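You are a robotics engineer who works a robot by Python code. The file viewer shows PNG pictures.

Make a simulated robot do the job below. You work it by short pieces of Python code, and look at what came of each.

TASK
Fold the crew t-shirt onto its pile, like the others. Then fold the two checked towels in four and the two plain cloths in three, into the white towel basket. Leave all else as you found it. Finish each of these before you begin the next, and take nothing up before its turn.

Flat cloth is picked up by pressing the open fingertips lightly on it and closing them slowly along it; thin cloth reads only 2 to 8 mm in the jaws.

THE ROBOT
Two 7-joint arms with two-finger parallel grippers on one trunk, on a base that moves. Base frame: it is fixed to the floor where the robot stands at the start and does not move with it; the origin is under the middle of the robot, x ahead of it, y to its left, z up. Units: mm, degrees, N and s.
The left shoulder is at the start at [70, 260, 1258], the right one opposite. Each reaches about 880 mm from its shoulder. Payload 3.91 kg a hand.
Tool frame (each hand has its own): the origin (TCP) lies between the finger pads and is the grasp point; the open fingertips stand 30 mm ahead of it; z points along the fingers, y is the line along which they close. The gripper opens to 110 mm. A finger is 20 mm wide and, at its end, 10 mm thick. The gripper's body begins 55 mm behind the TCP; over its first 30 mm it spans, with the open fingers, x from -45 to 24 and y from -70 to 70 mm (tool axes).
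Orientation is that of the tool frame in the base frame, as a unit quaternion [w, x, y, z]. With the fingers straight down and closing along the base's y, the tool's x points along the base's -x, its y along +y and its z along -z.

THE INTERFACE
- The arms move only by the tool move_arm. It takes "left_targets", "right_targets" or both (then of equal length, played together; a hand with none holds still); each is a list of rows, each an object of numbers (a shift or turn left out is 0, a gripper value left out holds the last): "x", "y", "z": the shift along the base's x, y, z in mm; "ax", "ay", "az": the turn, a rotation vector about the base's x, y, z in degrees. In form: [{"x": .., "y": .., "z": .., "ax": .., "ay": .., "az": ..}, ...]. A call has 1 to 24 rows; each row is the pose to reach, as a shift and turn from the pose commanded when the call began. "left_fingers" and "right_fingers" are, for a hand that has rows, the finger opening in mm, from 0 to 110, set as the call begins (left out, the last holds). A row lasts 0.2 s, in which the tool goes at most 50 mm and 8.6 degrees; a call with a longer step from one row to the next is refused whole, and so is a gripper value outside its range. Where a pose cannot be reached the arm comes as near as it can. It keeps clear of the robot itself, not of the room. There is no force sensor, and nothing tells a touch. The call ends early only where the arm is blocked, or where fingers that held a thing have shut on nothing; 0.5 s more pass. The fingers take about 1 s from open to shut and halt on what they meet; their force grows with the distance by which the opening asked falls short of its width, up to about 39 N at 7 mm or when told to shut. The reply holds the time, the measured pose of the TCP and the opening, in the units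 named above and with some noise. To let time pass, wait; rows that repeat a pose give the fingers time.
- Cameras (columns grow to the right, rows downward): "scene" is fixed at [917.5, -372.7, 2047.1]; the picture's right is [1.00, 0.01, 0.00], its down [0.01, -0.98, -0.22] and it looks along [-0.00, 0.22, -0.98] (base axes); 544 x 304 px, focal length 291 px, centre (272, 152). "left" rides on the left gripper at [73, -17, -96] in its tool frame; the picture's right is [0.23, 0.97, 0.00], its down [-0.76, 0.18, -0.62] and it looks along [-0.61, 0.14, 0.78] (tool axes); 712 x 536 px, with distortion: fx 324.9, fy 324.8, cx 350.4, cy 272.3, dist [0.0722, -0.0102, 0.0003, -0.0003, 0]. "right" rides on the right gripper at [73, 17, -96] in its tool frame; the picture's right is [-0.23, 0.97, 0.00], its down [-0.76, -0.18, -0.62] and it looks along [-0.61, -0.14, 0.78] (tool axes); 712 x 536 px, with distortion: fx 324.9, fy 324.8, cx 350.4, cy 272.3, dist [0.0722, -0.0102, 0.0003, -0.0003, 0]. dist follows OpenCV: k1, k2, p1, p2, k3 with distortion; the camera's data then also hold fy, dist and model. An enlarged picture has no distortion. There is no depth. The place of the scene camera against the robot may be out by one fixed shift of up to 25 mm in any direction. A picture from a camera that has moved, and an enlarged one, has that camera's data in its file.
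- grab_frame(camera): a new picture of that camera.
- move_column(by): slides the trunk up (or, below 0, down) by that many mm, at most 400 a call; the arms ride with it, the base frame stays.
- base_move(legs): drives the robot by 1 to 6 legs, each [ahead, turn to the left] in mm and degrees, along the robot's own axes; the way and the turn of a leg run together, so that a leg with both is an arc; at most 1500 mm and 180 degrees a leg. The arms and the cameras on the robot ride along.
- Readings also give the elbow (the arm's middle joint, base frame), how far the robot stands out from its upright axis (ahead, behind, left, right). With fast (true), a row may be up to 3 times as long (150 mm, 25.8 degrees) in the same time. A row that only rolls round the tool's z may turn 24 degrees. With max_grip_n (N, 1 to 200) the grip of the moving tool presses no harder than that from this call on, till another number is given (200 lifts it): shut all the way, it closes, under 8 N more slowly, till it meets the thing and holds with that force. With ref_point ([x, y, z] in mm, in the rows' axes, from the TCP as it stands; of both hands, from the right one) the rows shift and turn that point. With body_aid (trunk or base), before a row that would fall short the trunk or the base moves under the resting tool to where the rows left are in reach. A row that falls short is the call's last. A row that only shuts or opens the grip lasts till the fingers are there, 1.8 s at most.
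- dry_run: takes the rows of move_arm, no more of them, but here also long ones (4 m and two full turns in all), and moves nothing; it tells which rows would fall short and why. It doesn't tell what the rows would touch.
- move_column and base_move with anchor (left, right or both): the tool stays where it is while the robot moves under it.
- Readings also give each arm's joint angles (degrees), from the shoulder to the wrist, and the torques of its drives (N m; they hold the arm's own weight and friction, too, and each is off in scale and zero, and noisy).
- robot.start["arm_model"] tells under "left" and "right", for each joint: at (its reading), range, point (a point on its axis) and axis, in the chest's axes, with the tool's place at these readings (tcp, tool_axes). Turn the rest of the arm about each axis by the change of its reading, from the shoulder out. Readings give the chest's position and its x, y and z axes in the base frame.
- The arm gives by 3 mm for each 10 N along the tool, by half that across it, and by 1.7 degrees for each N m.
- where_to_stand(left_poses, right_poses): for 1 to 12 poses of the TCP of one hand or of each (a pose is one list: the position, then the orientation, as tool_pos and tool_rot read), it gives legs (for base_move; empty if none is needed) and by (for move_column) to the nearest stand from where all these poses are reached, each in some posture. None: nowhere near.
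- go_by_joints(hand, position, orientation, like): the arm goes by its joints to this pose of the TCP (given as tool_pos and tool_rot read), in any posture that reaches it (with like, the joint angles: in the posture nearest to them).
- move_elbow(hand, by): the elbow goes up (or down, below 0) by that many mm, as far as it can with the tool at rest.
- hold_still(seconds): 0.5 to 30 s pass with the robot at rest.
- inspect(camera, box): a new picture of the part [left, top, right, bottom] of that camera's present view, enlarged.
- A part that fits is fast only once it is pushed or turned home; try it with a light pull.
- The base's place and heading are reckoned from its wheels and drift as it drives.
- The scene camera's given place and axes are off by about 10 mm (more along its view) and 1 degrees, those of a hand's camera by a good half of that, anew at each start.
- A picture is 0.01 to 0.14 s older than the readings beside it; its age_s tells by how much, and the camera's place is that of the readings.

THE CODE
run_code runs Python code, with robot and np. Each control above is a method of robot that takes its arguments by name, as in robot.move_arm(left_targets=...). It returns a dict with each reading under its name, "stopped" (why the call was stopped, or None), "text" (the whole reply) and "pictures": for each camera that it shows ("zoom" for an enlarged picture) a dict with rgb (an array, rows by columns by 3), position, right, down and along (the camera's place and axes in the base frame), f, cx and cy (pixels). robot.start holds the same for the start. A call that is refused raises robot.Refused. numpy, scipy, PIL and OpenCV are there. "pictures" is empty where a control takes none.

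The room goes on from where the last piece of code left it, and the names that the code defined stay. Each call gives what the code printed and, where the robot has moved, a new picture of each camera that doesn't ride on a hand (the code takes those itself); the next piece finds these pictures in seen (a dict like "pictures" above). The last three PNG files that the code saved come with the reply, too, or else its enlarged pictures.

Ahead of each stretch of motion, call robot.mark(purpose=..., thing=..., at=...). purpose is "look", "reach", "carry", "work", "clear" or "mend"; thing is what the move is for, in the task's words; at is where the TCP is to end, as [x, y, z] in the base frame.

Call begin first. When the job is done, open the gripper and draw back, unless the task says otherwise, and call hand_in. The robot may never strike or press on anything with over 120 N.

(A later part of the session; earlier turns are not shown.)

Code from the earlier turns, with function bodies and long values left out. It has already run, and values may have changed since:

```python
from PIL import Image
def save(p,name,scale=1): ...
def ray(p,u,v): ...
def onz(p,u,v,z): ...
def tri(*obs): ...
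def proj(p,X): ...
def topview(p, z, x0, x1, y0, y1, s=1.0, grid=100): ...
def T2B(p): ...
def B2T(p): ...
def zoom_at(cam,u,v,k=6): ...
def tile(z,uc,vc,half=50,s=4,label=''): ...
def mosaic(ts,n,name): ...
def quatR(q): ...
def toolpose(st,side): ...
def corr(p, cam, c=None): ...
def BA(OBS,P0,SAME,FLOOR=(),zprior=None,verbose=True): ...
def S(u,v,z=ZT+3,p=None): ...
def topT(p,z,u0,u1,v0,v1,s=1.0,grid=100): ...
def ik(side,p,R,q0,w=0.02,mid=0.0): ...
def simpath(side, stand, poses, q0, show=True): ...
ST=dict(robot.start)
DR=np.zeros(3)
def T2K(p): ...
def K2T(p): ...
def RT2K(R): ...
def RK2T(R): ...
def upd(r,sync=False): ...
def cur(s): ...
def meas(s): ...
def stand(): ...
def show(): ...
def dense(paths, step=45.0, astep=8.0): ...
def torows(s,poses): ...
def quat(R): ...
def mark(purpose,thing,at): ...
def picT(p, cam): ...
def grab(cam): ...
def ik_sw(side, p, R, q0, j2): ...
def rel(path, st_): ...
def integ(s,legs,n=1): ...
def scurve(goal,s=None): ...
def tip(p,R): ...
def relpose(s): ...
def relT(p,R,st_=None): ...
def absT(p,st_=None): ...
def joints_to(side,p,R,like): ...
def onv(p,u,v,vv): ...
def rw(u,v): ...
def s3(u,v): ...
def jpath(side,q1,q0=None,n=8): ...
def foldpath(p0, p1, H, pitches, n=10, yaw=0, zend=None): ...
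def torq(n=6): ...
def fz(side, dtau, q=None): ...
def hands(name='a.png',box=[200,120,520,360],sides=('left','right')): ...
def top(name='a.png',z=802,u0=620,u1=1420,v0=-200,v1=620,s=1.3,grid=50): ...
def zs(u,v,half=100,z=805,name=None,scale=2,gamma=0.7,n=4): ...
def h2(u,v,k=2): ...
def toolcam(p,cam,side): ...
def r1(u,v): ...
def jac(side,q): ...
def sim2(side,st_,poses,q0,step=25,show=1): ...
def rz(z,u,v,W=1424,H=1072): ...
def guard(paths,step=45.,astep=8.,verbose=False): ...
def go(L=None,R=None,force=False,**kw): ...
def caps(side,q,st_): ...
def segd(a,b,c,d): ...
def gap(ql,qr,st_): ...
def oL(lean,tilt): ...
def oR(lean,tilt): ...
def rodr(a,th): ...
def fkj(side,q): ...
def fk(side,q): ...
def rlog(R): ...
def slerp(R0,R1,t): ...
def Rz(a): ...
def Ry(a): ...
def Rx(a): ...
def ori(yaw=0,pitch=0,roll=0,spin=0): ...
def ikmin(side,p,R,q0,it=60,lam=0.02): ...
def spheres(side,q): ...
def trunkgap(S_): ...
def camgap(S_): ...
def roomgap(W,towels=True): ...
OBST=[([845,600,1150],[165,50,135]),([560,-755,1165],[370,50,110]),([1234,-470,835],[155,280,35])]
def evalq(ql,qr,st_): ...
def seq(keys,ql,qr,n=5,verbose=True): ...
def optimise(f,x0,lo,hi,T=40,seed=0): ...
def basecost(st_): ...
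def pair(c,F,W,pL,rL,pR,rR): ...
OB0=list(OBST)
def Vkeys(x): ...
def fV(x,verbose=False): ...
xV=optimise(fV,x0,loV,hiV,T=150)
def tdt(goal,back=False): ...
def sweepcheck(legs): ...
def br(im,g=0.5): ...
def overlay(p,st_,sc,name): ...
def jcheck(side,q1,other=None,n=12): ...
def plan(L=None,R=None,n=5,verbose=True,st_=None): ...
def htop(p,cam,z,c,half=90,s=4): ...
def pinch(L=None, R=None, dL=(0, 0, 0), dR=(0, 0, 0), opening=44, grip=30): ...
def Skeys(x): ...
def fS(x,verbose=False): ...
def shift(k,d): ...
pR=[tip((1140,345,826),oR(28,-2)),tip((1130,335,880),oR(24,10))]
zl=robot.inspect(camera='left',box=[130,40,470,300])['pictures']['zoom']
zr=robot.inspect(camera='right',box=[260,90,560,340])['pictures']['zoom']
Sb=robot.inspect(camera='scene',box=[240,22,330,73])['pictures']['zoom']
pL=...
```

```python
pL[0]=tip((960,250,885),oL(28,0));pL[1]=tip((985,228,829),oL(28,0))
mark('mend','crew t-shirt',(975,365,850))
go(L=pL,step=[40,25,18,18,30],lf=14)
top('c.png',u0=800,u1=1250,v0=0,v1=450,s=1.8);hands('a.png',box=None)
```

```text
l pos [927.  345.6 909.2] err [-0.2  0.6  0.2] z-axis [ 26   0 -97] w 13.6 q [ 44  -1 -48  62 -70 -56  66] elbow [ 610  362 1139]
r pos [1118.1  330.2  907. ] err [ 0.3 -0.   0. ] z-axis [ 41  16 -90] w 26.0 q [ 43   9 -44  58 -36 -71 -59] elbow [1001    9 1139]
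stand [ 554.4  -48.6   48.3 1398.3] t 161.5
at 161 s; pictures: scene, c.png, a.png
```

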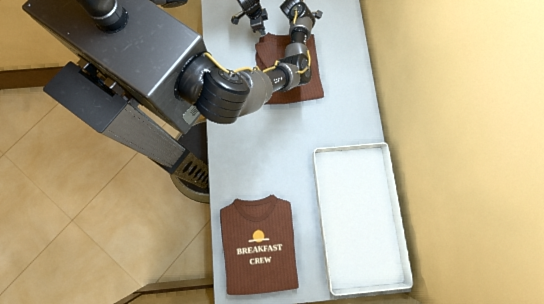

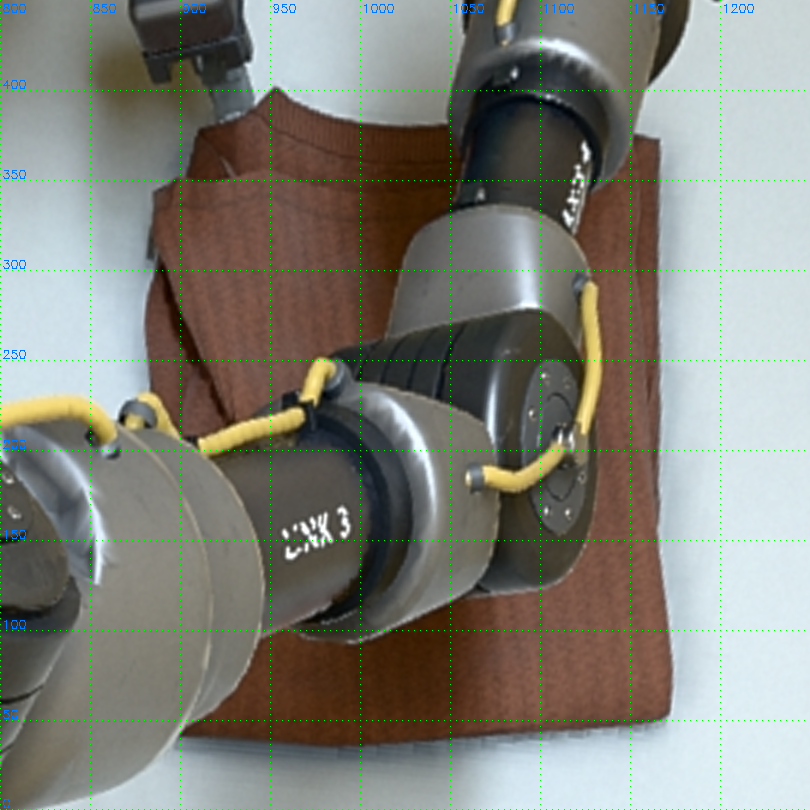

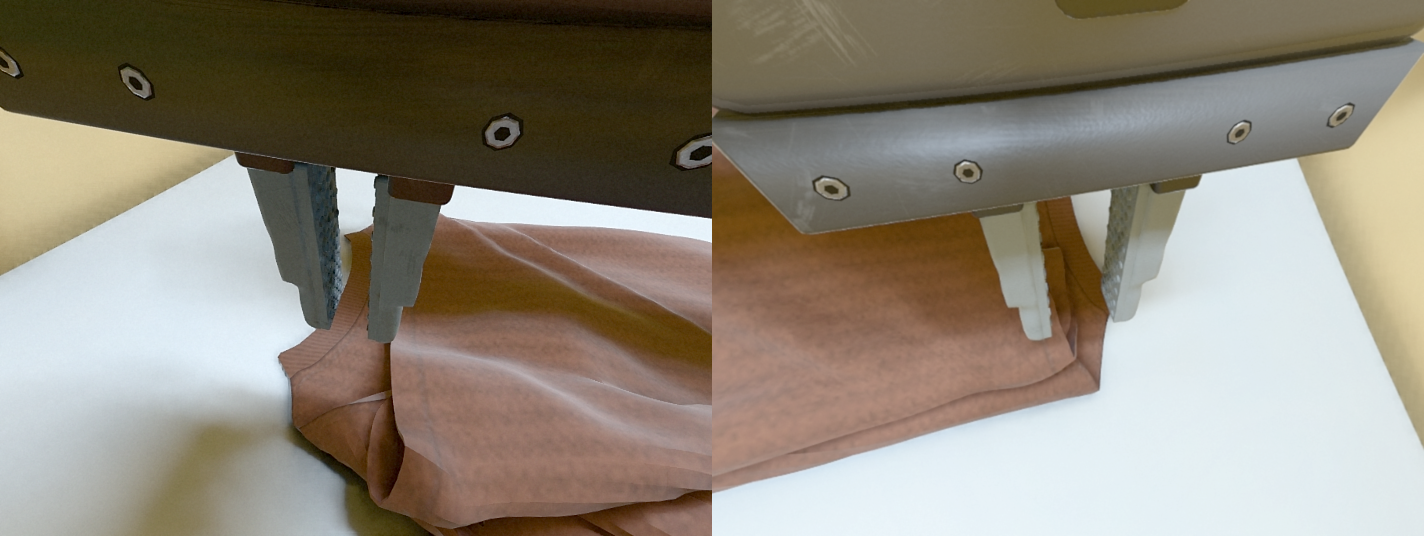

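```python
VP=dict(L=(935,303,808),R=(1138,303,807));Bnow=stand();qLn=np.array(ST['left_joint angles']);qRn=np.array(ST['right_joint angles'])
HANG=262
def Vkeys(x):
    Bv=Bnow.copy();B2=Bnow+[0,0,x[30],0];C=np.r_[x[0:3],Bv[3]];d=x[3];Fn=x[4];yn=x[5];a=x[6:30]
    pl_,pr_=np.array(VP['L'],float),np.array(VP['R'],float);W=np.linalg.norm(pl_-pr_);c0=(pl_+pr_)/2;F0=90;f=np.array([0,1.,0]);zc=900+HANG
    cB=absT([d,yn,zc-Bv[3]],B2);cC=absT([d,yn,zc-Bv[3]],C)
    k1=[(Bv,*pair(c0+[0,27,0],F0,W,-3,x[34],-3,x[35])),(Bv,*pair(c0,F0,W,-3,x[34],-3,x[35])),
        (Bv,*pair(c0-x[31]*f+[0,0,150],F0,W,*a[0:4])),(Bv,*pair(c0-x[38]*f+[x[32],0,HANG+25],F0-x[39],W,*a[4:8])),
        (B2,*pair(cB,B2[2]+Fn,W,*a[8:12]))]
    k2=[(C,*pair(cC,C[2]+Fn,W,*a[8:12])),(C,*pair((832,-698,865+HANG),-90,W,*a[12:16])),(C,*pair((832,-580,1000),-90,W,*a[16:20])),(C,*pair((832,-718+HANG,885),-90,W,*a[20:24]))]
    return k1,k2
def fV(x,verbose=False):
    k1,k2=Vkeys(x);a=x[6:30]
    ql_=np.array([15,0,-30,80,x[36],-85,-x[36]]) if x[33]>0 else qLn
    c1,o1=seq(k1,ql_,qRn,verbose=verbose,n=5)
    OBST[1]=([560,-790,1165],[370,50,110])
    c2,o2=seq(k2,*o1[-1],verbose=verbose,n=6)
    OBST[1]=OB0[1]
    c=c1+c2+basecost(x[:3])+0.1*np.abs(a[1::2]).sum()+0.25*(abs(a[21])+abs(a[23])+abs(x[34])+abs(x[35]))+0.3*(110-a[20]-a[22])+0.03*np.linalg.norm(x[:2]-Bnow[:2])
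    return (c,o1+o2) if verbose else c
loV=[350,-330,-85,400,-40,-150]+[0,-35,0,-35]*5+[30,-30,30,-30]+[0,60,-80,0,-28,-28,-60,-60,150,0]
hiV=[560,60,0,700,40,150]+[85,35,85,35]*5+[55,30,55,30]+[1e-3,160,40,1,28,28,60,60,280,35]
x0=list(xV);x0[30:34]=[0,100,0,1];x0[38]=200
res=[]
for mode in (1,0):
    x0[33]=mode;loV[33]=mode;hiV[33]=mode+1e-9 if mode else 0
    lo_=np.array(loV,float);hi_=np.array(hiV,float)
    xv=optimise(fV,np.clip(x0,lo_,hi_),lo_,hi_,T=110);print(mode,np.round(xv));fV(xv,True);res.append(xv)
```

```text
evals 1594 cost 99.6
1 [528.  23. -67. 691.  -6. -77.  45. -27.  36. -12.  56. -21.  80.  -0.
  50.   2.  68.  33.  43.   2.  53.   5.  18.  15.  40.   2.  49.  -1.
  55.  -0.   0.  64.  -0.   1. -17. -28. -60. -14. 150.  31.]
[ 554  -49   48 1398] L [ 35  -3 -44  54 -48 -54  41] R [ 52  -8 -54  11 -14 -56 -78] {'gap': 50, 'trunk': 37, 'cam': 73, 'room': 105, 'lim': 9, 'j4': 11} err 0 jump 0
[ 554  -49   48 1398] L [ 33  -4 -45  58 -47 -56  42] R [ 48   2 -59  32 -30 -63 -60] {'gap': 50, 'trunk': 41, 'cam': 61, 'room': 104, 'lim': 14, 'j4': 16} err 0 jump 7
[ 554  -49   48 1398] L [  45   -6  -94   90  -25 -101   57] R [ 25  30 -23  97 -59 -50 -38] {'gap': 67, 'trunk': 36, 'cam': 37, 'room': 137, 'lim': 13, 'j4': 55} err 0 jump 23
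[ 554  -49   48 1398] L [  48   -4  -83  111  -36 -105   32] R [-21  30   3 130  -8 -26 -58] {'gap': 135, 'trunk': 38, 'cam': 13, 'room': 146, 'lim': 9, 'j4': 94} err 0 jump 12
[ 554  -49   48 1398] L [ 49   0 -36  89 -41 -87 -17] R [ 30  28 -19 106 -38 -37 -24] {'gap': 165, 'trunk': 50, 'cam': 9, 'room': 49, 'lim': 14, 'j4': 89} err 0 jump 12
[ 528   23  -67 1398] L [ 49   0 -36  89 -41 -87 -17] R [ 30  28 -19 106 -38 -37 -24] {'gap': 175, 'trunk': 57, 'cam': 18, 'room': 58, 'lim': 23, 'j4': 89} err 0 jump 0
[ 528   23  -67 1398] L [ 63   4 -28  51 -46 -52 -40] R [ 54   7 -59  81   9 -86 -27] {'gap': 110, 'trunk': 60, 'cam': 20, 'room': 35, 'lim': 24, 'j4': 50} err 0 jump 14
[ 528   23  -67 1398] L [ 54   2 -28  54 -61 -79 -28] R [ 43   4 -65  84  13 -93 -21] {'gap': 65, 'trunk': 60, 'cam': 10, 'room': 53, 'lim': 21, 'j4': 52} err 0 jump 4
[ 528   23  -67 1398] L [ 20  32 -45  91 -14 -35 -42] R [  47   -4 -112   74   24  -97   12] {'gap': 67, 'trunk': 42, 'cam': 8, 'room': 84, 'lim': 17, 'j4': 66} err 0 jump 11
evals 1781 cost 98.4
0 [ 524.  -25.  -67.  622.    4. -103.   44.  -27.   58.    1.   49.  -28.
   28.   28.   61.   -0.   61.   12.   46.    1.   59.    9.   48.   -1.
   63.   -2.   55.   -1.   54.    1.    0.   64.   -3.    0.  -17.  -28.
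  -48.  -24.  181.   28.]
[ 554  -49   48 1398] L [ 40  -1 -55  53 -51 -46  52] R [ 52  -8 -54  11 -14 -56 -78] {'gap': 50, 'trunk': 37, 'cam': 76, 'room': 105, 'lim': 9, 'j4': 11} err 0 jump 0
[ 554  -49   48 1398] L [ 38  -2 -55  56 -51 -49  54] R [ 48   2 -59  32 -30 -63 -60] {'gap': 50, 'trunk': 41, 'cam': 61, 'room': 104, 'lim': 14, 'j4': 16} err 0 jump 7
[ 554  -49   48 1398] L [  43   -6  -88   89  -39 -102   66] R [ 19  40 -28  90 -37 -10 -49] {'gap': 77, 'trunk': 35, 'cam': 44, 'room': 136, 'lim': 13, 'j4': 59} err 0 jump 27
[ 554  -49   48 1398] L [  37   -7  -72  114  -49 -104   35] R [ 29  64 -19 114 -75   3  12] {'gap': 176, 'trunk': 32, 'cam': 16, 'room': 165, 'lim': 8, 'j4': 94} err 0 jump 13
[ 554  -49   48 1398] L [  50    3  -55  104  -52 -102   18] R [ 36  35 -27 120 -57 -56   5] {'gap': 139, 'trunk': 37, 'cam': 5, 'room': 107, 'lim': 9, 'j4': 103} err 0 jump 12
[ 524  -25  -67 1398] L [  50    3  -55  104  -52 -102   18] R [ 36  35 -27 120 -57 -56   5] {'gap': 139, 'trunk': 59, 'cam': 7, 'room': 49, 'lim': 12, 'j4': 103} err 0 jump 0
[ 524  -25  -67 1398] L [ 65  17 -49  69 -53 -42 -12] R [ 58  13 -70  92 -16 -90   8] {'gap': 122, 'trunk': 67, 'cam': 17, 'room': 35, 'lim': 22, 'j4': 68} err 0 jump 12
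[ 524  -25  -67 1398] L [ 43  31 -54  92 -35 -42 -17] R [  55    2  -96   84  -10 -105   28] {'gap': 96, 'trunk': 58, 'cam': 10, 'room': 54, 'lim': 9, 'j4': 74} err 0 jump 5
[ 524  -25  -67 1398] L [ 21  41 -62  97   5 -29 -40] R [  44   -4 -105   79   -6 -102   37] {'gap': 94, 'trunk': 40, 'cam': 11, 'room': 76, 'lim': 9, 'j4': 78} err 0 jump 7
at 161 s; pictures: none, as the robot has not moved
```

```python
def Vkeys(x):
    B0=Bnow.copy();B0[3]=x[30];Bv=Bnow.copy();Bv[3]=1420;C=np.r_[x[0:3],Bv[3]];d=x[3];Fn=x[4];yn=x[5];a=x[6:30];dz=Bv[3]-B0[3]
    pl_,pr_=np.array(VP['L'],float),np.array(VP['R'],float);W=np.linalg.norm(pl_-pr_);c0=(pl_+pr_)/2;F0=90;f=np.array([0,1.,0]);zc=895+HANG
    cB=absT([d,yn,zc-Bv[3]],Bv);cC=absT([d,yn,zc-Bv[3]],C)
    k1=[(Bnow,cur('left'),cur('right')),(B0,cur('left'),cur('right')),(B0,*pair(c0+[0,27,0],F0,W,-3,x[34],-3,x[35])),(B0,*pair(c0,F0,W,-3,x[34],-3,x[35])),
        (B0,*pair(c0-x[31]*f+[0,0,80],F0,W,*a[0:4])),(Bv,*pair(c0-x[31]*f+[0,0,80+dz],F0,W,*a[0:4])),(Bv,*pair(c0-x[38]*f+[x[32],0,HANG+25],F0-x[39],W,*a[4:8])),
        (Bv,*pair(cB,Bv[2]+Fn,W,*a[8:12]))]
    k2=[(C,*pair(cC,C[2]+Fn,W,*a[8:12])),(C,*pair((832,-698,865+HANG),-90,W,*a[12:16])),(C,*pair((832,-580,1000),-90,W,*a[16:20])),(C,*pair((832,-718+HANG,885),-90,W,*a[20:24]))]
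    return k1,k2
def fV(x,verbose=False):
    k1,k2=Vkeys(x);a=x[6:30]
    c1,o1=seq(k1,qLn,qRn,verbose=verbose,n=5)
    OBST[1]=([560,-790,1165],[370,50,110])
    c2,o2=seq(k2,*o1[-1],verbose=verbose,n=6)
    OBST[1]=OB0[1]
    c=c1+c2+basecost(x[:3])+0.1*np.abs(a[1::2]).sum()+0.25*(abs(a[21])+abs(a[23])+abs(x[34])+abs(x[35]))+0.3*(110-a[20]-a[22])+0.05*np.linalg.norm(x[:2]-Bnow[:2])
    return (c,o1+o2) if verbose else c
loV[30]=1240;hiV[30]=1398;loV[31]=30;hiV[31]=110;loV[33]=0;hiV[33]=0
res2=[]
for sd,base in enumerate(res[::-1]):
    x0=np.array(base);x0[30]=1300;x0[31]=70;x0[6:10]=[20,-15,15,-15];x0[34:36]=[-15,-15]
    lo_=np.array(loV,float);hi_=np.array(hiV,float)
    xv=optimise(fV,np.clip(x0,lo_,hi_),lo_,hi_,T=140,seed=sd);print(np.round(xv));fV(xv,True);res2.append(xv)
```

```text
evals 2131 cost 176.2
[ 493.    1.  -59.  697.   -6. -106.    0.  -35.   13.  -35.   33.  -23.
   43.  -17.   39.   -7.   48.   -2.   65.    2.   48.    2.   26.   -0.
   71.    5.   52.    1.   55.   -0. 1299.   44.  -33.    0.  -28.   -7.
  -32.  -40.  163.   33.]
[ 554  -49   48 1398] L [ 43  -1 -48  62 -70 -56  66] R [ 43   9 -44  59 -36 -72 -58] {'gap': 56, 'trunk': 50, 'cam': 51, 'room': 90, 'lim': 14, 'j4': 59} err 0 jump 0
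[ 554  -49   48 1299] L [ 61   3 -67  74 -84 -37 101] R [ 41   4 -21  72 -54 -91 -59] {'gap': 51, 'trunk': 48, 'cam': 29, 'room': 73, 'lim': 0, 'j4': 62} err 21 jump 10
[ 554  -49   48 1299] L [ 49  11 -69  81 -56 -40  81] R [ 54   0 -19  32 -45 -80 -75] {'gap': 75, 'trunk': 60, 'cam': 32, 'room': 76, 'lim': 3, 'j4': 31} err 0 jump 11
[ 554  -49   48 1299] L [ 47  10 -70  84 -57 -43  84] R [ 49   2 -14  41 -55 -86 -69] {'gap': 155, 'trunk': 61, 'cam': 43, 'room': 100, 'lim': 23, 'j4': 33} err 0 jump 2
[ 554  -49   48 1299] L [ 49   8 -68 100 -68 -54 100] R [ 31  11 -22  92 -64 -97 -47] {'gap': 71, 'trunk': 64, 'cam': 15, 'room': 109, 'lim': 16, 'j4': 55} err 0 jump 14
[ 554  -49   48 1420] L [ 49   8 -68 100 -68 -54 100] R [ 31  11 -22  92 -64 -97 -47] {'gap': 71, 'trunk': 69, 'cam': 15, 'room': 106, 'lim': 16, 'j4': 92} err 0 jump 0
[ 554  -49   48 1420] L [  88  -14 -106  115  -84  -47  133] R [ -1  -9  20 143 -39 -94 -78] {'gap': 73, 'trunk': 30, 'cam': 12, 'room': 79, 'lim': 0, 'j4': 103} err 0 jump 13
[ 554  -49   48 1420] L [  94    6 -103   77  -54  -25   58] R [ 38   7 -12 101 -56 -92 -16] {'gap': 113, 'trunk': 31, 'cam': 7, 'room': 39, 'lim': 7, 'j4': 76} err 0 jump 18
[ 493    1  -59 1420] L [  94    6 -103   77  -54  -25   58] R [ 38   7 -12 101 -56 -92 -16] {'gap': 115, 'trunk': 73, 'cam': 11, 'room': 38, 'lim': 23, 'j4': 76} err 0 jump 0
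[ 493    1  -59 1420] L [  83    9 -118   58   -2  -16   18] R [ 52   9 -44  80 -39 -96  12] {'gap': 101, 'trunk': 75, 'cam': 11, 'room': 35, 'lim': 19, 'j4': 57} err 0 jump 9
[ 493    1  -59 1420] L [  85    6 -122   55  -36    3   26] R [  59    7 -103   81  -25 -101   53] {'gap': 99, 'trunk': 68, 'cam': 16, 'room': 55, 'lim': 13, 'j4': 54} err 0 jump 11
[ 493    1  -59 1420] L [  65   26 -131   80   19  -29    3] R [ 43  -2 -97  71 -22 -99  50] {'gap': 89, 'trunk': 44, 'cam': 31, 'room': 84, 'lim': 13, 'j4': 64} err 0 jump 11
evals 2314 cost 26.8
[ 535.  -14.  -66.  681.    6.  -22.   58.  -25.   35.   -4.   50.  -19.
   60.    0.   50.   -0.   52.    2.   50.    4.   49.   -0.   28.   -1.
   47.    2.   54.    1.   55.    0. 1377.   30.   -3.    0.  -17.  -28.
   -1.   -8.  150.   33.]
[ 554  -49   48 1398] L [ 43  -1 -48  62 -70 -56  66] R [ 43   9 -44  59 -36 -72 -58] {'gap': 56, 'trunk': 50, 'cam': 51, 'room': 90, 'lim': 14, 'j4': 59} err 0 jump 0
[ 554  -49   48 1377] L [ 44  -2 -46  64 -76 -58  71] R [ 42   9 -40  62 -40 -76 -58] {'gap': 56, 'trunk': 49, 'cam': 46, 'room': 87, 'lim': 7, 'j4': 59} err 0 jump 1
[ 554  -49   48 1377] L [ 40   0 -52  57 -56 -49  56] R [ 50  -2 -55  27 -25 -65 -67] {'gap': 50, 'trunk': 49, 'cam': 48, 'room': 90, 'lim': 12, 'j4': 27} err 0 jump 10
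[ 554  -49   48 1377] L [ 38  -1 -53  60 -56 -52  58] R [ 46   4 -54  41 -31 -71 -62] {'gap': 50, 'trunk': 47, 'cam': 54, 'room': 104, 'lim': 21, 'j4': 30} err 0 jump 3
[ 554  -49   48 1377] L [  48  -11 -108   73  -28 -100   68] R [ 27  22 -18  79 -58 -43 -53] {'gap': 73, 'trunk': 25, 'cam': 47, 'room': 119, 'lim': 11, 'j4': 55} err 0 jump 14
[ 554  -49   48 1420] L [  48  -11 -108   73  -28 -100   68] R [ 27  22 -18  79 -58 -43 -53] {'gap': 158, 'trunk': 25, 'cam': 47, 'room': 127, 'lim': 11, 'j4': 72} err 0 jump 0
[ 554  -49   48 1420] L [  41   -4  -74  110  -41 -102   28] R [ -9  31  10 135 -47 -51 -27] {'gap': 144, 'trunk': 32, 'cam': 14, 'room': 148, 'lim': 8, 'j4': 82} err 0 jump 14
[ 554  -49   48 1420] L [ 44   5 -36  98 -42 -94  -7] R [ 44  14 -29  99 -60 -74  -3] {'gap': 100, 'trunk': 47, 'cam': 5, 'room': 37, 'lim': 11, 'j4': 98} err 0 jump 13
[ 535  -14  -66 1420] L [ 44   5 -36  98 -42 -94  -7] R [ 44  14 -29  99 -60 -74  -3] {'gap': 100, 'trunk': 65, 'cam': 8, 'room': 35, 'lim': 21, 'j4': 98} err 0 jump 0
[ 535  -14  -66 1420] L [ 57  13 -44  69 -40 -49 -26] R [ 53   5 -48  81 -39 -97  12] {'gap': 75, 'trunk': 65, 'cam': 11, 'room': 35, 'lim': 18, 'j4': 69} err 0 jump 7
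[ 535  -14  -66 1420] L [ 49  15 -37  70 -67 -52 -14] R [ 45   7 -69  88 -34 -96  29] {'gap': 80, 'trunk': 65, 'cam': 11, 'room': 54, 'lim': 16, 'j4': 70} err 0 jump 5
[ 535  -14  -66 1420] L [ 15  33 -51  92   1 -29 -49] R [  43   -4 -102   75  -25 -100   53] {'gap': 92, 'trunk': 41, 'cam': 24, 'room': 80, 'lim': 15, 'j4': 74} err 0 jump 13
at 161 s; pictures: none, as the robot has not moved
```

```python
mark('reach','crew t-shirt',(1125,330,835))
upd(robot.move_column(by=-23),True)
hL,hR=pair((1036.5,330,852),90,203,-3,-17,-3,-26)
go(L=[hL],R=[hR],lf=62,rf=60,step=25)
L8=grab('left');R8=grab('right');hands('a.png',box=None)
mosaic([htop(L8,'left',815,(945,330)),htop(R8,'right',808,(1120,330))],2,'b.png')
```

```text
l pos [926.1 331.5 879.8] err [-0.1 -0.  -0.8] z-axis [ 29  -4 -96] w 62.1 q [ 42   0 -48  63 -68 -54  65] elbow [ 602  358 1107]
r pos [1125.1  331.9  878.2] err [ 0.3  0.5 -0.7] z-axis [ 44  -5 -90] w 60.0 q [ 50   1 -47  39 -35 -74 -65] elbow [ 985   64 1150]
stand [ 554.4  -48.6   48.3 1376.2] t 164.0
at 164 s; pictures: scene, a.png, b.png
```

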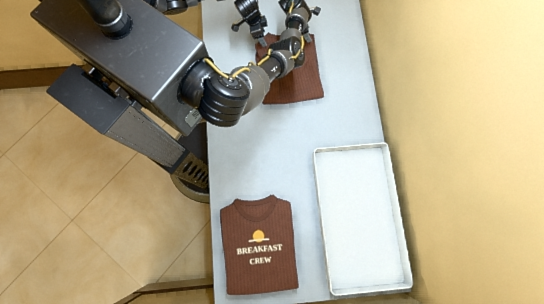

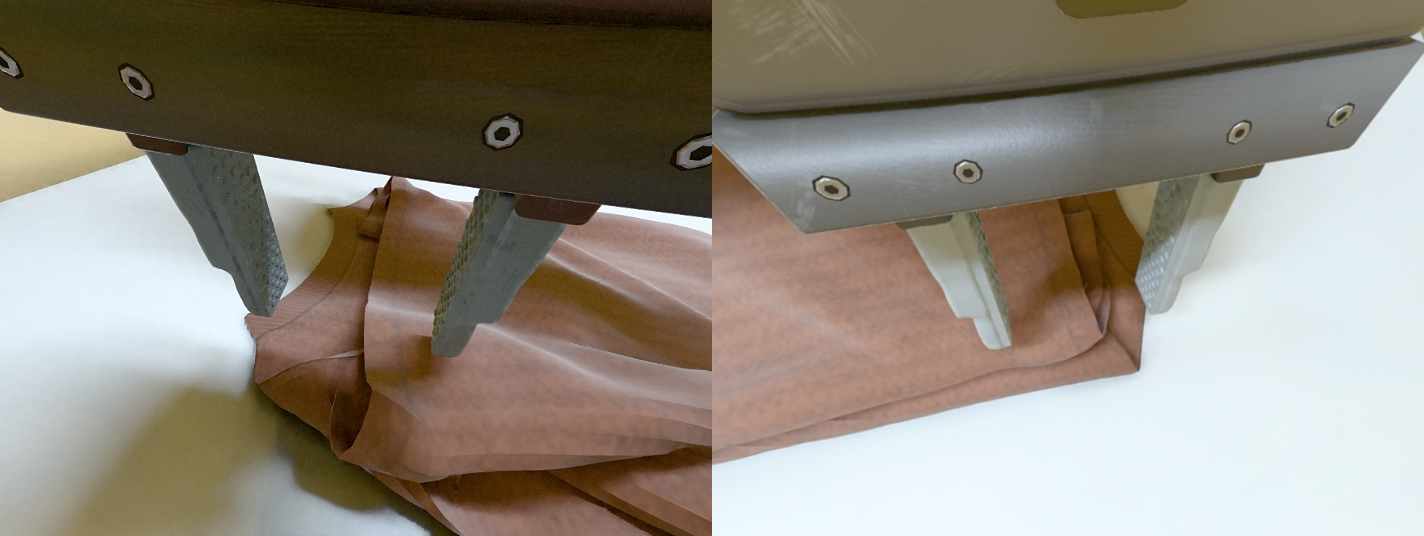

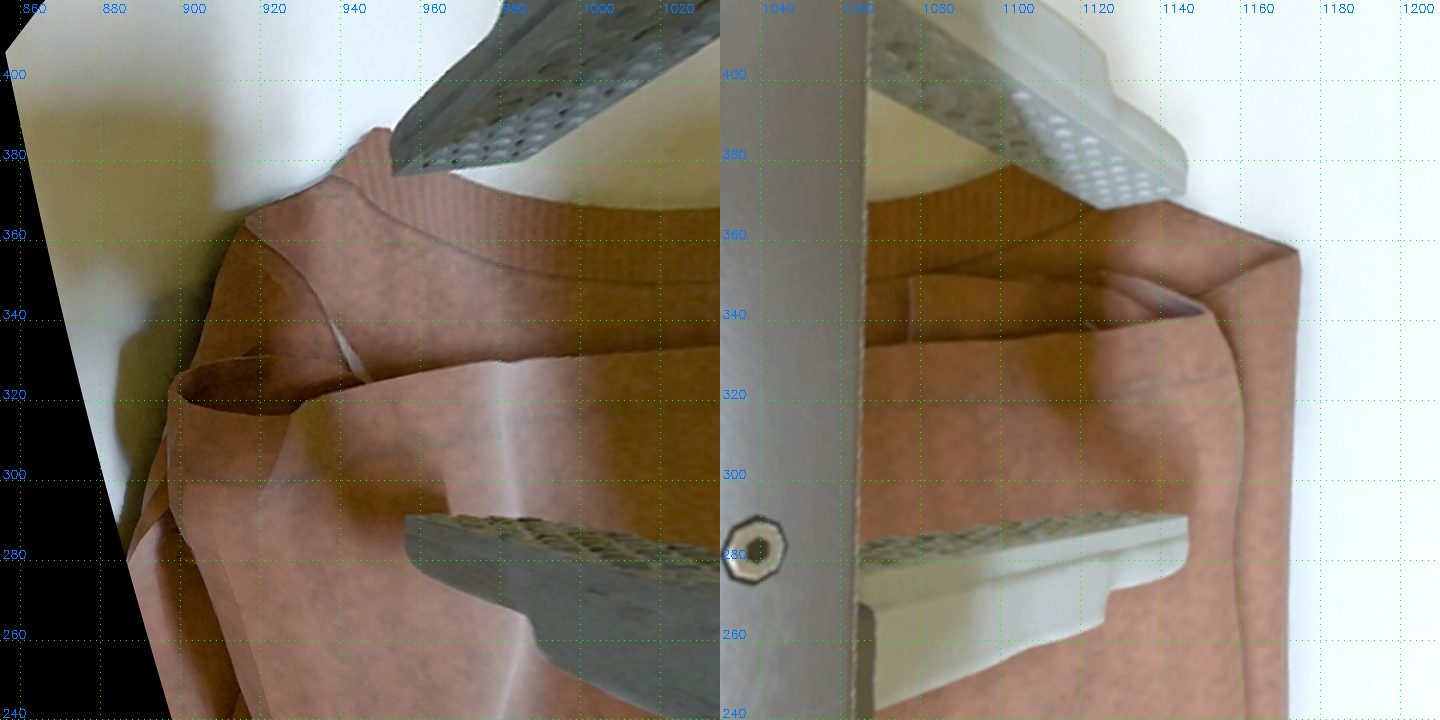

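```python
gL=lambda z:tip((939,318.5,z),ori(90,-6.5,-17,-90));gR=lambda z:tip((1148,323,z),ori(90,-5,-25,90))
mark('carry','crew t-shirt',gR(806)[0])
go(L=[gL(835),gL(806)],R=[gR(830),gR(805)],lf=67,rf=60,step=[20,8])
hands('a.png',box=[180,100,540,370])
```

```text
l pos [930.7 321.4 837.6] err [ 0.5 -0.3  3.1] z-axis [ 30 -11 -95] w 67.2 q [ 41  -2 -50  54 -58 -47  56] elbow [ 606  348 1102]
r pos [1135.2  327.1  836. ] err [-0.1  1.7  3.9] z-axis [ 42  -8 -90] w 60.0 q [ 54  -6 -49  15 -19 -61 -80] elbow [ 953  104 1172]
stand [ 554.4  -48.6   48.3 1375.8] t 165.6
at 166 s; pictures: scene, a.png
```

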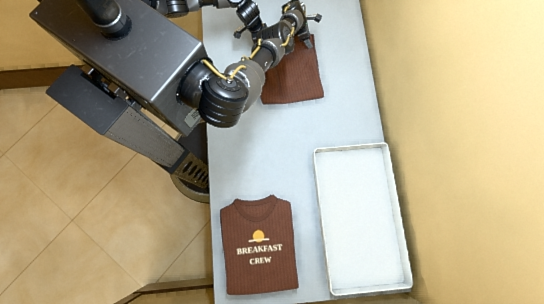

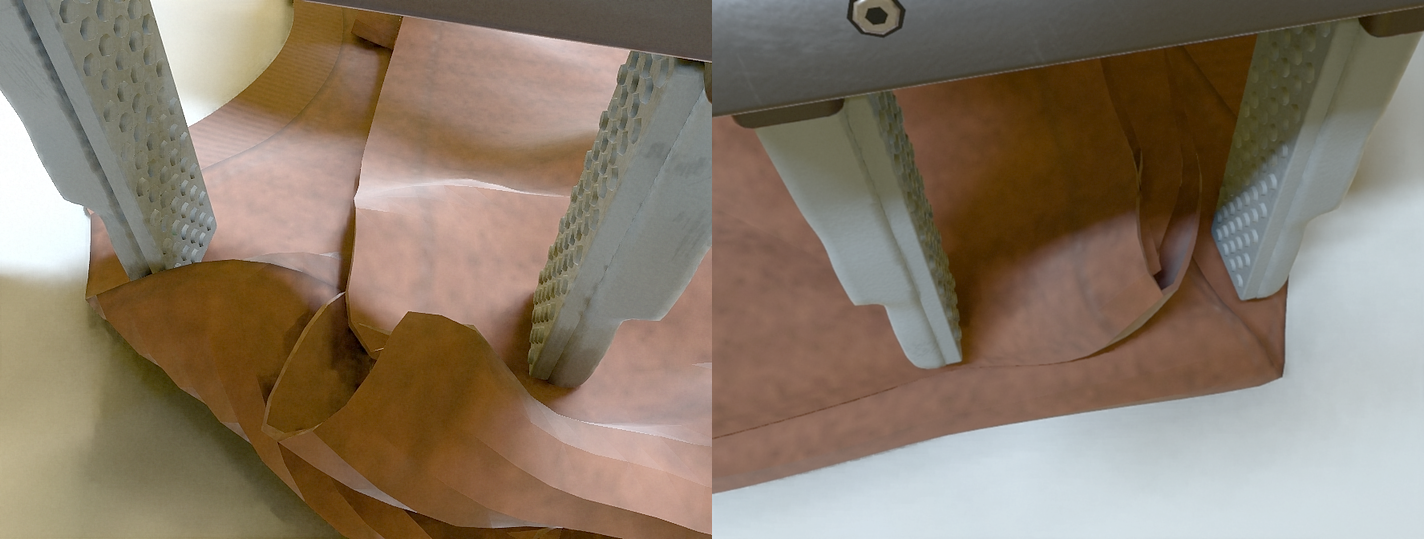

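```python
n=23
pL=[tip((939,318.5-28*min(1,(i+1)/n),806.3),ori(90,-6.5-6*min(1,(i+1)/14),-17,-90)) for i in range(n)]
pR=[tip((1148,323-25*min(1,(i+1)/21),805.8),ori(90,-5-5*min(1,(i+1)/13),-25,90)) for i in range(n)]
go(L=pL,R=pR,lf=0,rf=0,max_grip_n=6)
go(L=[cur('left')],R=[cur('right')],lf=0,rf=0,max_grip_n=200)
hands('a.png',box=[180,100,540,370])
top('c.png',u0=800,u1=1250,v0=0,v1=450,s=1.8);
```

```text
l pos [930.9 297.3 837.5] err [0.7 0.6 3.2] z-axis [ 30 -20 -93] w 26.0 q [ 40  -3 -47  53 -60 -44  57] elbow [ 608  338 1098]
r pos [1133.8  306.8  836.6] err [-1.5  4.1  4. ] z-axis [ 43 -16 -89] w 19.8 q [ 48  -3 -45  28 -12 -73 -89] elbow [ 960   74 1140]
stand [ 554.4  -48.6   48.3 1375.2] t 170.7
l pos [931.  295.2 839.4] err [ 0.8 -1.5  5.1] z-axis [ 30 -21 -93] w 9.9 q [ 40  -3 -47  53 -61 -44  57] elbow [ 608  338 1098]
r pos [1134.   306.1  837.3] err [-1.4  3.4  4.7] z-axis [ 43 -16 -89] w 9.0 q [ 48  -3 -44  27 -13 -73 -90] elbow [ 960   76 1142]
stand [ 554.4  -48.7   48.3 1375.2] t 172.3
at 173 s; pictures: scene, a.png, c.png
```

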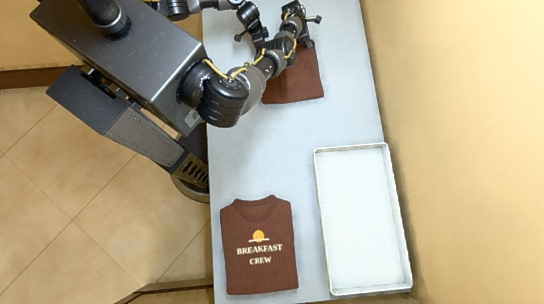

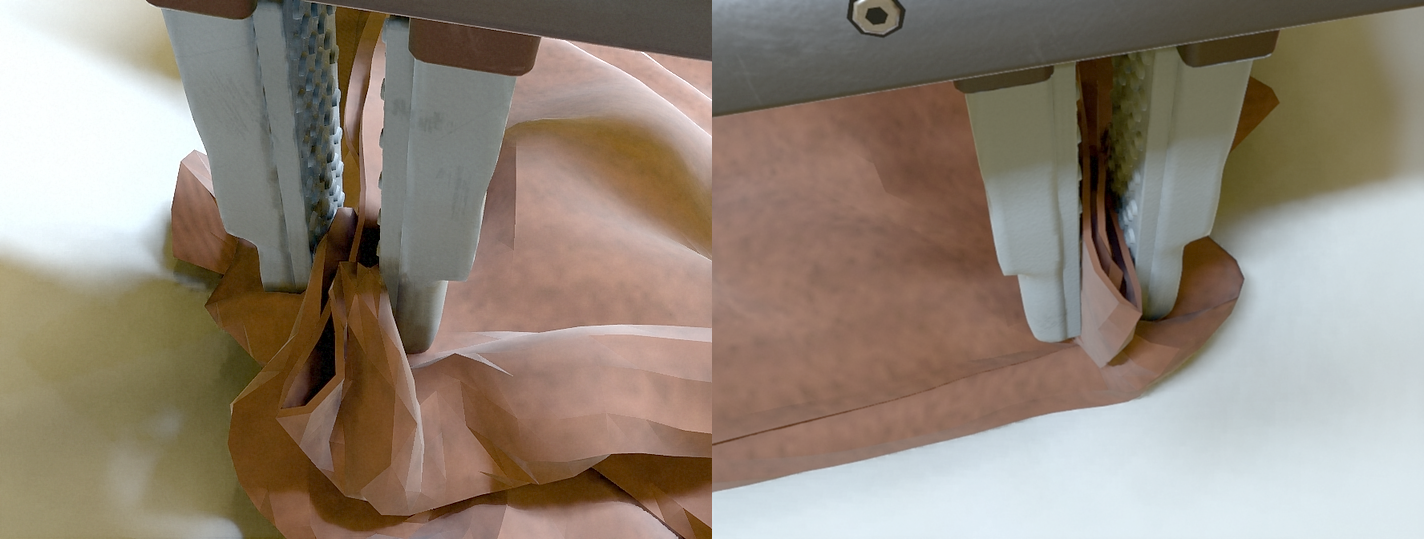

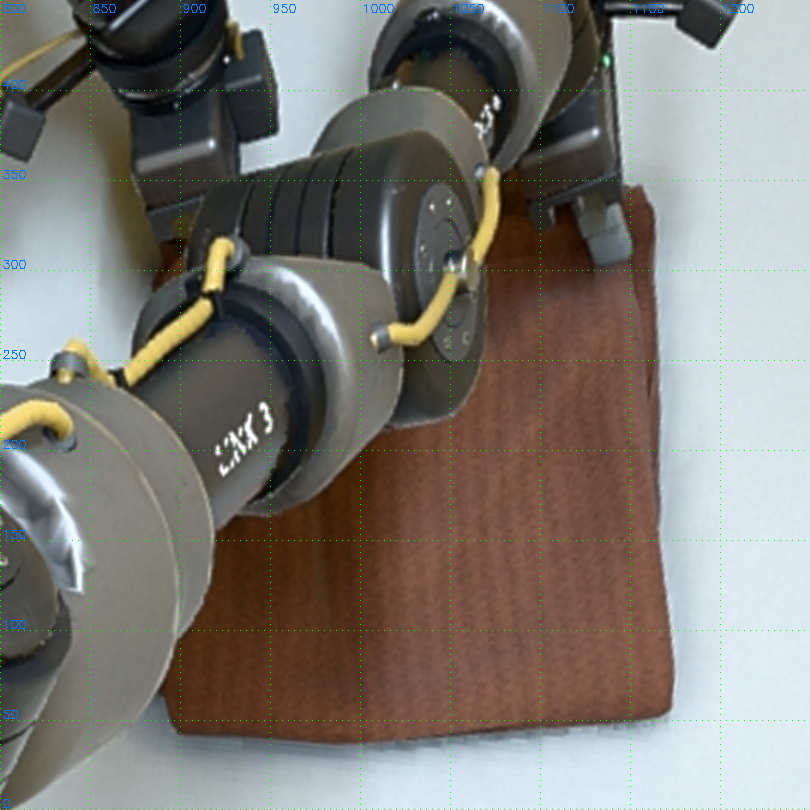

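```python
DR[:2]+=T2B([9,-12,0])[:2]
Bnow=stand();qLn=np.array(ST['left_joint angles']);qRn=np.array(ST['right_joint angles']);print(Bnow)
tp=lambda s:cur(s)[0]+30*cur(s)[1][:,2]
print(tp('left'),tp('right'));HANG=266
def Vkeys(x):
    Bv=Bnow;C=np.r_[x[0:3],Bv[3]];d=x[3];Fn=x[4];yn=x[5];a=x[6:30]
    pl_,pr_=tp('left'),tp('right');W=np.linalg.norm(pl_-pr_)-2;c0=(pl_+pr_)/2;F0=91;f=np.array([0,1.,0]);zc=893+HANG
    cB=absT([d,yn,zc-Bv[3]],Bv);cC=absT([d,yn,zc-Bv[3]],C)
    k1=[(Bv,cur('left'),cur('right')),
        (Bv,*pair(c0-x[31]*f+[0,0,110],F0,W,*a[0:4])),(Bv,*pair(c0-x[38]*f+[x[32],0,HANG+20],F0-x[39],W,*a[4:8])),
        (Bv,*pair(cB,Bv[2]+Fn,W,*a[8:12]))]
    k2=[(C,*pair(cC,C[2]+Fn,W,*a[8:12])),(C,*pair((832,-698,868+HANG),-90,W,*a[12:16])),(C,*pair((832,-580,1000),-90,W,*a[16:20])),(C,*pair((832,-718+HANG,885),-90,W,*a[20:24]))]
    return k1,k2
def fV(x,verbose=False):
    k1,k2=Vkeys(x);a=x[6:30]
    c1,o1=seq(k1,qLn,qRn,verbose=verbose,n=7)
    OBST[1]=([560,-790,1165],[370,50,110])
    c2,o2=seq(k2,*o1[-1],verbose=verbose,n=7)
    OBST[1]=OB0[1]
    c=c1+c2+basecost(x[:3])+0.1*np.abs(a[1::2]).sum()+0.25*(abs(a[21])+abs(a[23]))+0.3*(110-a[20]-a[22])+0.03*np.linalg.norm(x[:2]-Bnow[:2])
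    return (c,o1+o2) if verbose else c
x0=res2[1].copy();loV[31]=40;hiV[31]=120
lo_=np.array(loV,float);hi_=np.array(hiV,float)
xv=optimise(fV,np.clip(x0,lo_,hi_),lo_,hi_,T=150);print(np.round(xv));fV(xv,True);K1,K2=Vkeys(xv)
go(L=[k[1] for k in K1[1:]],R=[k[2] for k in K1[1:]],step=25,dry=True);
```

```text
[ 545.4  -36.7   48.3 1375.2]
[930.  302.5 806.3] [1139.   310.   805.8]
evals 2495 cost 22.1
[ 520.    4.  -68.  677.   15.  -24.   55.  -33.   63.  -16.   57.  -30.
   55.   -2.   55.  -12.   72.    6.   78.    1.   53.   30.   26.   -1.
   31.    5.   55.   -0.   55.    1. 1392.   43.   40.    0.  -25.  -20.
  -15.  -12.  150.   22.]
[ 545  -37   48 1375] L [ 39  -3 -47  53 -61 -44  57] R [ 47  -1 -44  31 -13 -74 -88] {'gap': 66, 'trunk': 44, 'cam': 66, 'room': 92, 'lim': 19, 'j4': 31} err 0 jump 0
[ 545  -37   48 1375] L [  52   -9 -110   83  -27 -100   70] R [  6  19  -5  92 -29 -24 -76] {'gap': 76, 'trunk': 31, 'cam': 48, 'room': 121, 'lim': 13, 'j4': 54} err 0 jump 23
[ 545  -37   48 1375] L [  52  -11  -86  104  -36 -105   40] R [  8  47   8 126 -67 -34  -9] {'gap': 145, 'trunk': 28, 'cam': 19, 'room': 142, 'lim': 9, 'j4': 87} err 0 jump 11
[ 545  -37   48 1375] L [ 42   7 -36 109 -36 -95  -9] R [ 29  11 -16 105 -28 -52 -53] {'gap': 162, 'trunk': 38, 'cam': 6, 'room': 43, 'lim': 10, 'j4': 105} err 0 jump 11
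[ 520    4  -68 1375] L [ 42   7 -36 109 -36 -95  -9] R [ 29  11 -16 105 -28 -52 -53] {'gap': 162, 'trunk': 69, 'cam': 7, 'room': 39, 'lim': 20, 'j4': 105} err 0 jump 0
[ 520    4  -68 1375] L [ 65  28 -83  78   6 -28 -17] R [ 36   0 -22  95 -10 -70 -47] {'gap': 160, 'trunk': 54, 'cam': 21, 'room': 34, 'lim': 22, 'j4': 77} err 0 jump 12
[ 520    4  -68 1375] L [ 74  23 -79  70 -63 -23  14] R [ 38  -1 -49  88   8 -98 -30] {'gap': 121, 'trunk': 49, 'cam': 6, 'room': 51, 'lim': 17, 'j4': 69} err 0 jump 11
[ 520    4  -68 1375] L [ 41  45 -90  98  13 -33 -24] R [  48   -4 -111   80   18 -102   17] {'gap': 100, 'trunk': 41, 'cam': 5, 'room': 76, 'lim': 12, 'j4': 78} err 0 jump 13
left q min [  36.  -11. -110.   62.  -58. -105.   -9.] max [ 53.   7. -36. 113. -27. -51.  70.] end [ 42.   7. -36. 109. -36. -95.  -9.] elbow [ 558.  337. 1079.] [ 668.  410. 1154.]
right q min [  4.   5. -40.  49. -67. -77. -85.] max [ 40.  47.   8. 126. -17. -24.  -9.] end [ 30.  11. -16. 105. -27. -52. -52.] elbow [ 923. -297. 1022.] [1043.   28. 1128.]
33 rows; every row is in reach
at 173 s; pictures: scene
```

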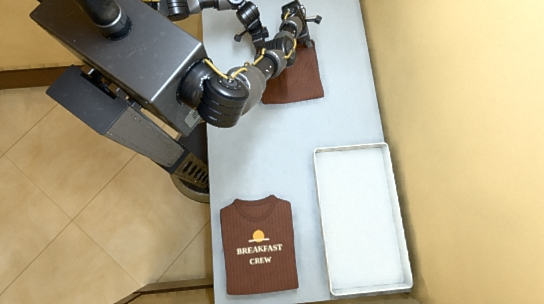

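```python
def Vkeys(x):
    B0=Bnow;Bv=Bnow.copy();Bv[3]=1422;dz=np.array([0,0,Bv[3]-B0[3]]);C=np.r_[x[0:3],Bv[3]];d=x[3];Fn=x[4];yn=x[5];a=x[6:30]
    pl_,pr_=tp('left'),tp('right');W=np.linalg.norm(pl_-pr_)-2;c0=(pl_+pr_)/2;F0=91;f=np.array([0,1.,0]);zc=893+HANG
    cB=absT([d,yn,zc-Bv[3]],Bv);cC=absT([d,yn,zc-Bv[3]],C);c1=c0-x[31]*f+[0,0,110];c2=c0-x[38]*f+[x[32],0,HANG+35]-dz
    k1=[(B0,cur('left'),cur('right')),
        (B0,*pair(c1,F0,W,*a[0:4])),(B0,*pair(cB-dz,Bv[2]+Fn,W,*a[8:12]))]
    k2=[(C,*pair(cC,C[2]+Fn,W,*a[8:12])),(C,*pair((832,-698,868+HANG),-90,W,*a[12:16])),(C,*pair((832,-580,1000),-90,W,*a[16:20])),(C,*pair((832,-718+HANG,885),-90,W,*a[20:24]))]
    return k1,k2
_fV=fV
def fV2(x,verbose=False):
    r=_fV(x,verbose);cB=absT([x[3],x[5],0],Bnow);ex=0.5*max(0,cB[1]-300)+0.1*np.abs(x[6:30:4]-x[8:30:4]).sum()
    return r if verbose else r+ex
lo_=np.array(loV,float);hi_=np.array(hiV,float);lo_[5]=-260;x0=xv.copy();x0[3]=590;x0[5]=-150;x0[14:18]=[57,-20,62,0]
xv2=optimise(fV2,np.clip(x0,lo_,hi_),lo_,hi_,T=150);print(np.round(xv2));fV2(xv2,True);K1,K2=Vkeys(xv2)
go(L=[k[1] for k in K1[1:]],R=[k[2] for k in K1[1:]],step=25,dry=True);print(K1[-1][1][0],K1[-1][2][0],K2[0][1][0],K2[0][2][0])
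```

```text
evals 3588 cost 13.0
[ 540.  -30.  -62.  565.    4. -207.   52.  -29.   52.  -13.   57.   -1.
   57.    1.   66.   -4.   63.    6.   47.   -1.   47.    9.   30.   -1.
   31.    6.   55.   -0.   55.   -0. 1373.   40.   16.    0.  -17.  -28.
  -45.  -57.  161.   25.]
[ 545  -37   48 1375] L [ 39  -3 -47  53 -61 -44  57] R [ 47  -1 -44  31 -13 -74 -88] {'gap': 66, 'trunk': 44, 'cam': 66, 'room': 92, 'lim': 19, 'j4': 31} err 0 jump 0
[ 545  -37   48 1375] L [  48   -9 -101   83  -34 -100   70] R [ 11  11   6  91 -47 -42 -79] {'gap': 76, 'trunk': 31, 'cam': 48, 'room': 122, 'lim': 14, 'j4': 52} err 0 jump 21
[ 545  -37   48 1375] L [  55   -7  -76   97  -49 -106   35] R [ 14  20  17 127 -75 -53 -16] {'gap': 132, 'trunk': 33, 'cam': 14, 'room': 121, 'lim': 8, 'j4': 85} err 0 jump 13
[ 540  -30  -62 1422] L [  55   -7  -76   97  -49 -106   35] R [ 14  20  17 127 -75 -53 -16] {'gap': 135, 'trunk': 38, 'cam': 14, 'room': 51, 'lim': 8, 'j4': 96} err 0 jump 0
[ 540  -30  -62 1422] L [ 78  15 -83  66 -40 -23   6] R [ 42   8 -31  96 -49 -97  10] {'gap': 126, 'trunk': 50, 'cam': 10, 'room': 35, 'lim': 8, 'j4': 65} err 0 jump 12
[ 540  -30  -62 1422] L [ 70  20 -87  75 -50 -27  13] R [  28    2  -32   95  -47 -100   13] {'gap': 121, 'trunk': 57, 'cam': 6, 'room': 51, 'lim': 15, 'j4': 67} err 0 jump 2
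[ 540  -30  -62 1422] L [  44   37 -102   91   21  -31  -25] R [  39   -1  -95   78  -37 -106   63] {'gap': 97, 'trunk': 46, 'cam': 13, 'room': 76, 'lim': 8, 'j4': 78} err 0 jump 11
left q min [  36.   -9. -101.   62.  -59. -107.   36.] max [ 55.  -0. -51.  97. -34. -52.  70.] end [  55.   -7.  -76.   97.  -49. -106.   36.] elbow [ 578.  334. 1080.] [ 661.  369. 1170.]
right q min [  9.   5. -39.  49. -75. -77. -86.] max [ 40.  21.  17. 127. -17. -42. -16.] end [ 14.  21.  16. 127. -75. -53. -16.] elbow [ 908. -170. 1016.] [ 974.   30. 1102.]
18 rows; every row is in reach
[ 975.4  289.3 1124.3] [1144.6  161.  1125.5] [ 697.7 -546.5 1171.1] [ 518.9 -661.  1172.3]
at 173 s; pictures: scene
```

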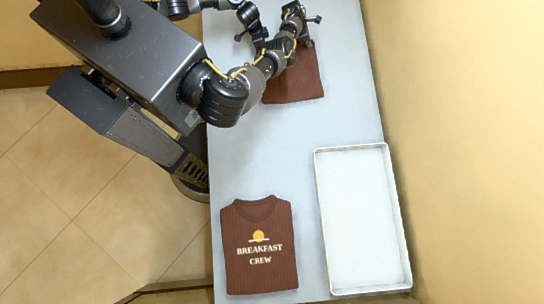

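```python
mark('carry','crew t-shirt',(832,-452,905))
go(L=[K1[1][1]],R=[K1[1][2]],step=18,astep=6)
hands('a.png',box=None);top('c.png',u0=750,u1=1300,v0=-50,v1=500,s=1.5);
```

```text
l pos [917.5 242.9 931.4] err [ 0.8 -0.7 -0.8] z-axis [ 47  70 -54] w 8.7 q [  48   -9 -101   81  -34 -100   70] elbow [ 644  331 1127]
r pos [1131.5  245.4  933.3] err [ 0.   0.4 -0.8] z-axis [ 22  77 -60] w 7.6 q [ 12  12   5  90 -46 -41 -79] elbow [ 913 -132 1021]
stand [ 545.4  -36.6   48.3 1375.6] t 175.9
at 176 s; pictures: scene, a.png, c.png
```

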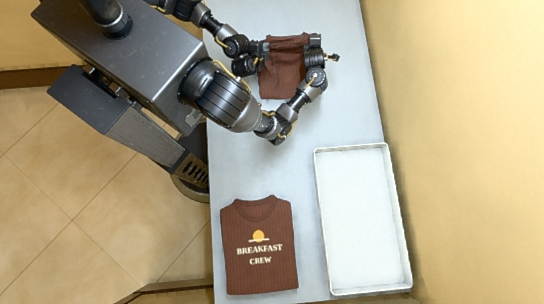

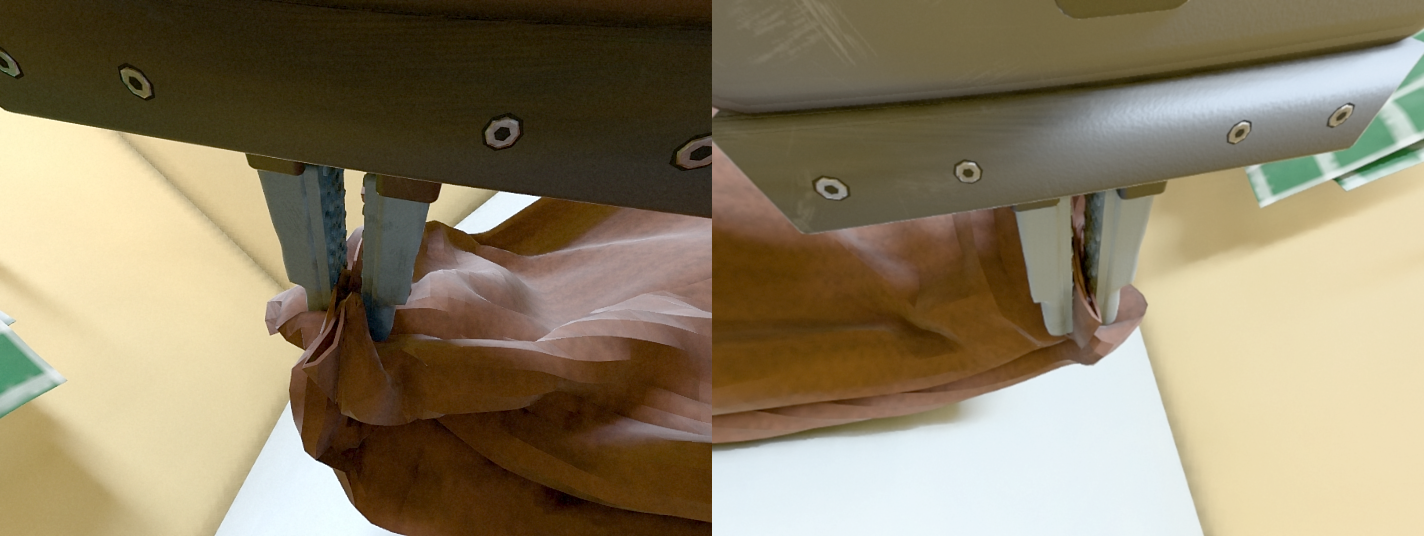

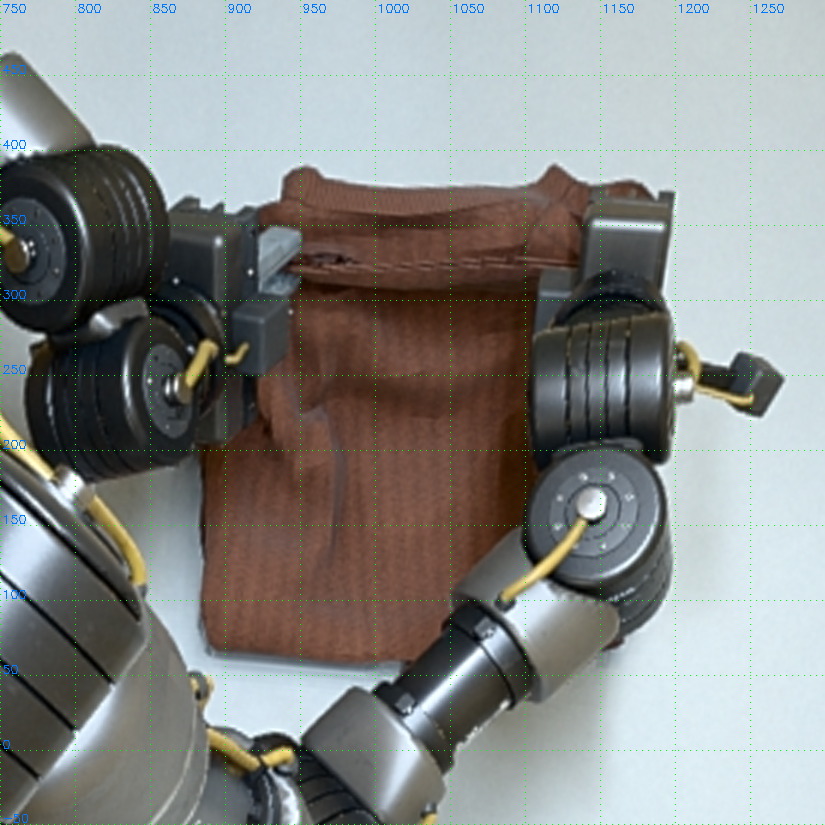

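```python
go(L=[K1[2][1]],R=[K1[2][2]],step=20,astep=5)
upd(robot.move_column(by=46),True)
legs=[[0,-52.]];sweepcheck(legs)
upd(robot.base_move(legs=legs),True);show()
hands('a.png',box=None)
zc=robot.inspect(camera='scene',box=[130,100,330,230])['pictures']['zoom'];overlay(zc,stand(),3,'b.png')
```

```text
l pos [ 976.3  288.3 1123.8] err [ 0.9 -1.  -0.5] z-axis [ 61  68 -40] w 8.5 q [  56   -7  -76   96  -50 -106   37] elbow [ 661  368 1171]
r pos [1146.1  161.2 1124.6] err [ 1.5  0.3 -0.9] z-axis [ 45  77 -45] w 7.6 q [ 13  25  12 126 -68 -52 -16] elbow [ 977 -190 1052]
stand [ 545.4  -36.6   48.3 1375.3] t 178.6
legs [[0, -52.0]] room gap 138 column u 578 end [545.4 -36.6  -3.7]
l pos [1069.  -163.4 1169.3] err [0. 0. 0.] z-axis [ 92  -3 -40] w 8.5 q [  56   -7  -76   96  -51 -106   37] elbow [ 929  129 1218]
r pos [1079.4 -375.1 1170.9] err [0. 0. 0.] z-axis [ 89  14 -44] w 7.4 q [ 13  25  12 126 -68 -52 -16] elbow [ 700 -469 1097]
stand [ 543.6  -37.2   -2.3 1421.7] t 183.2
at 184 s; pictures: scene, a.png, b.png
```

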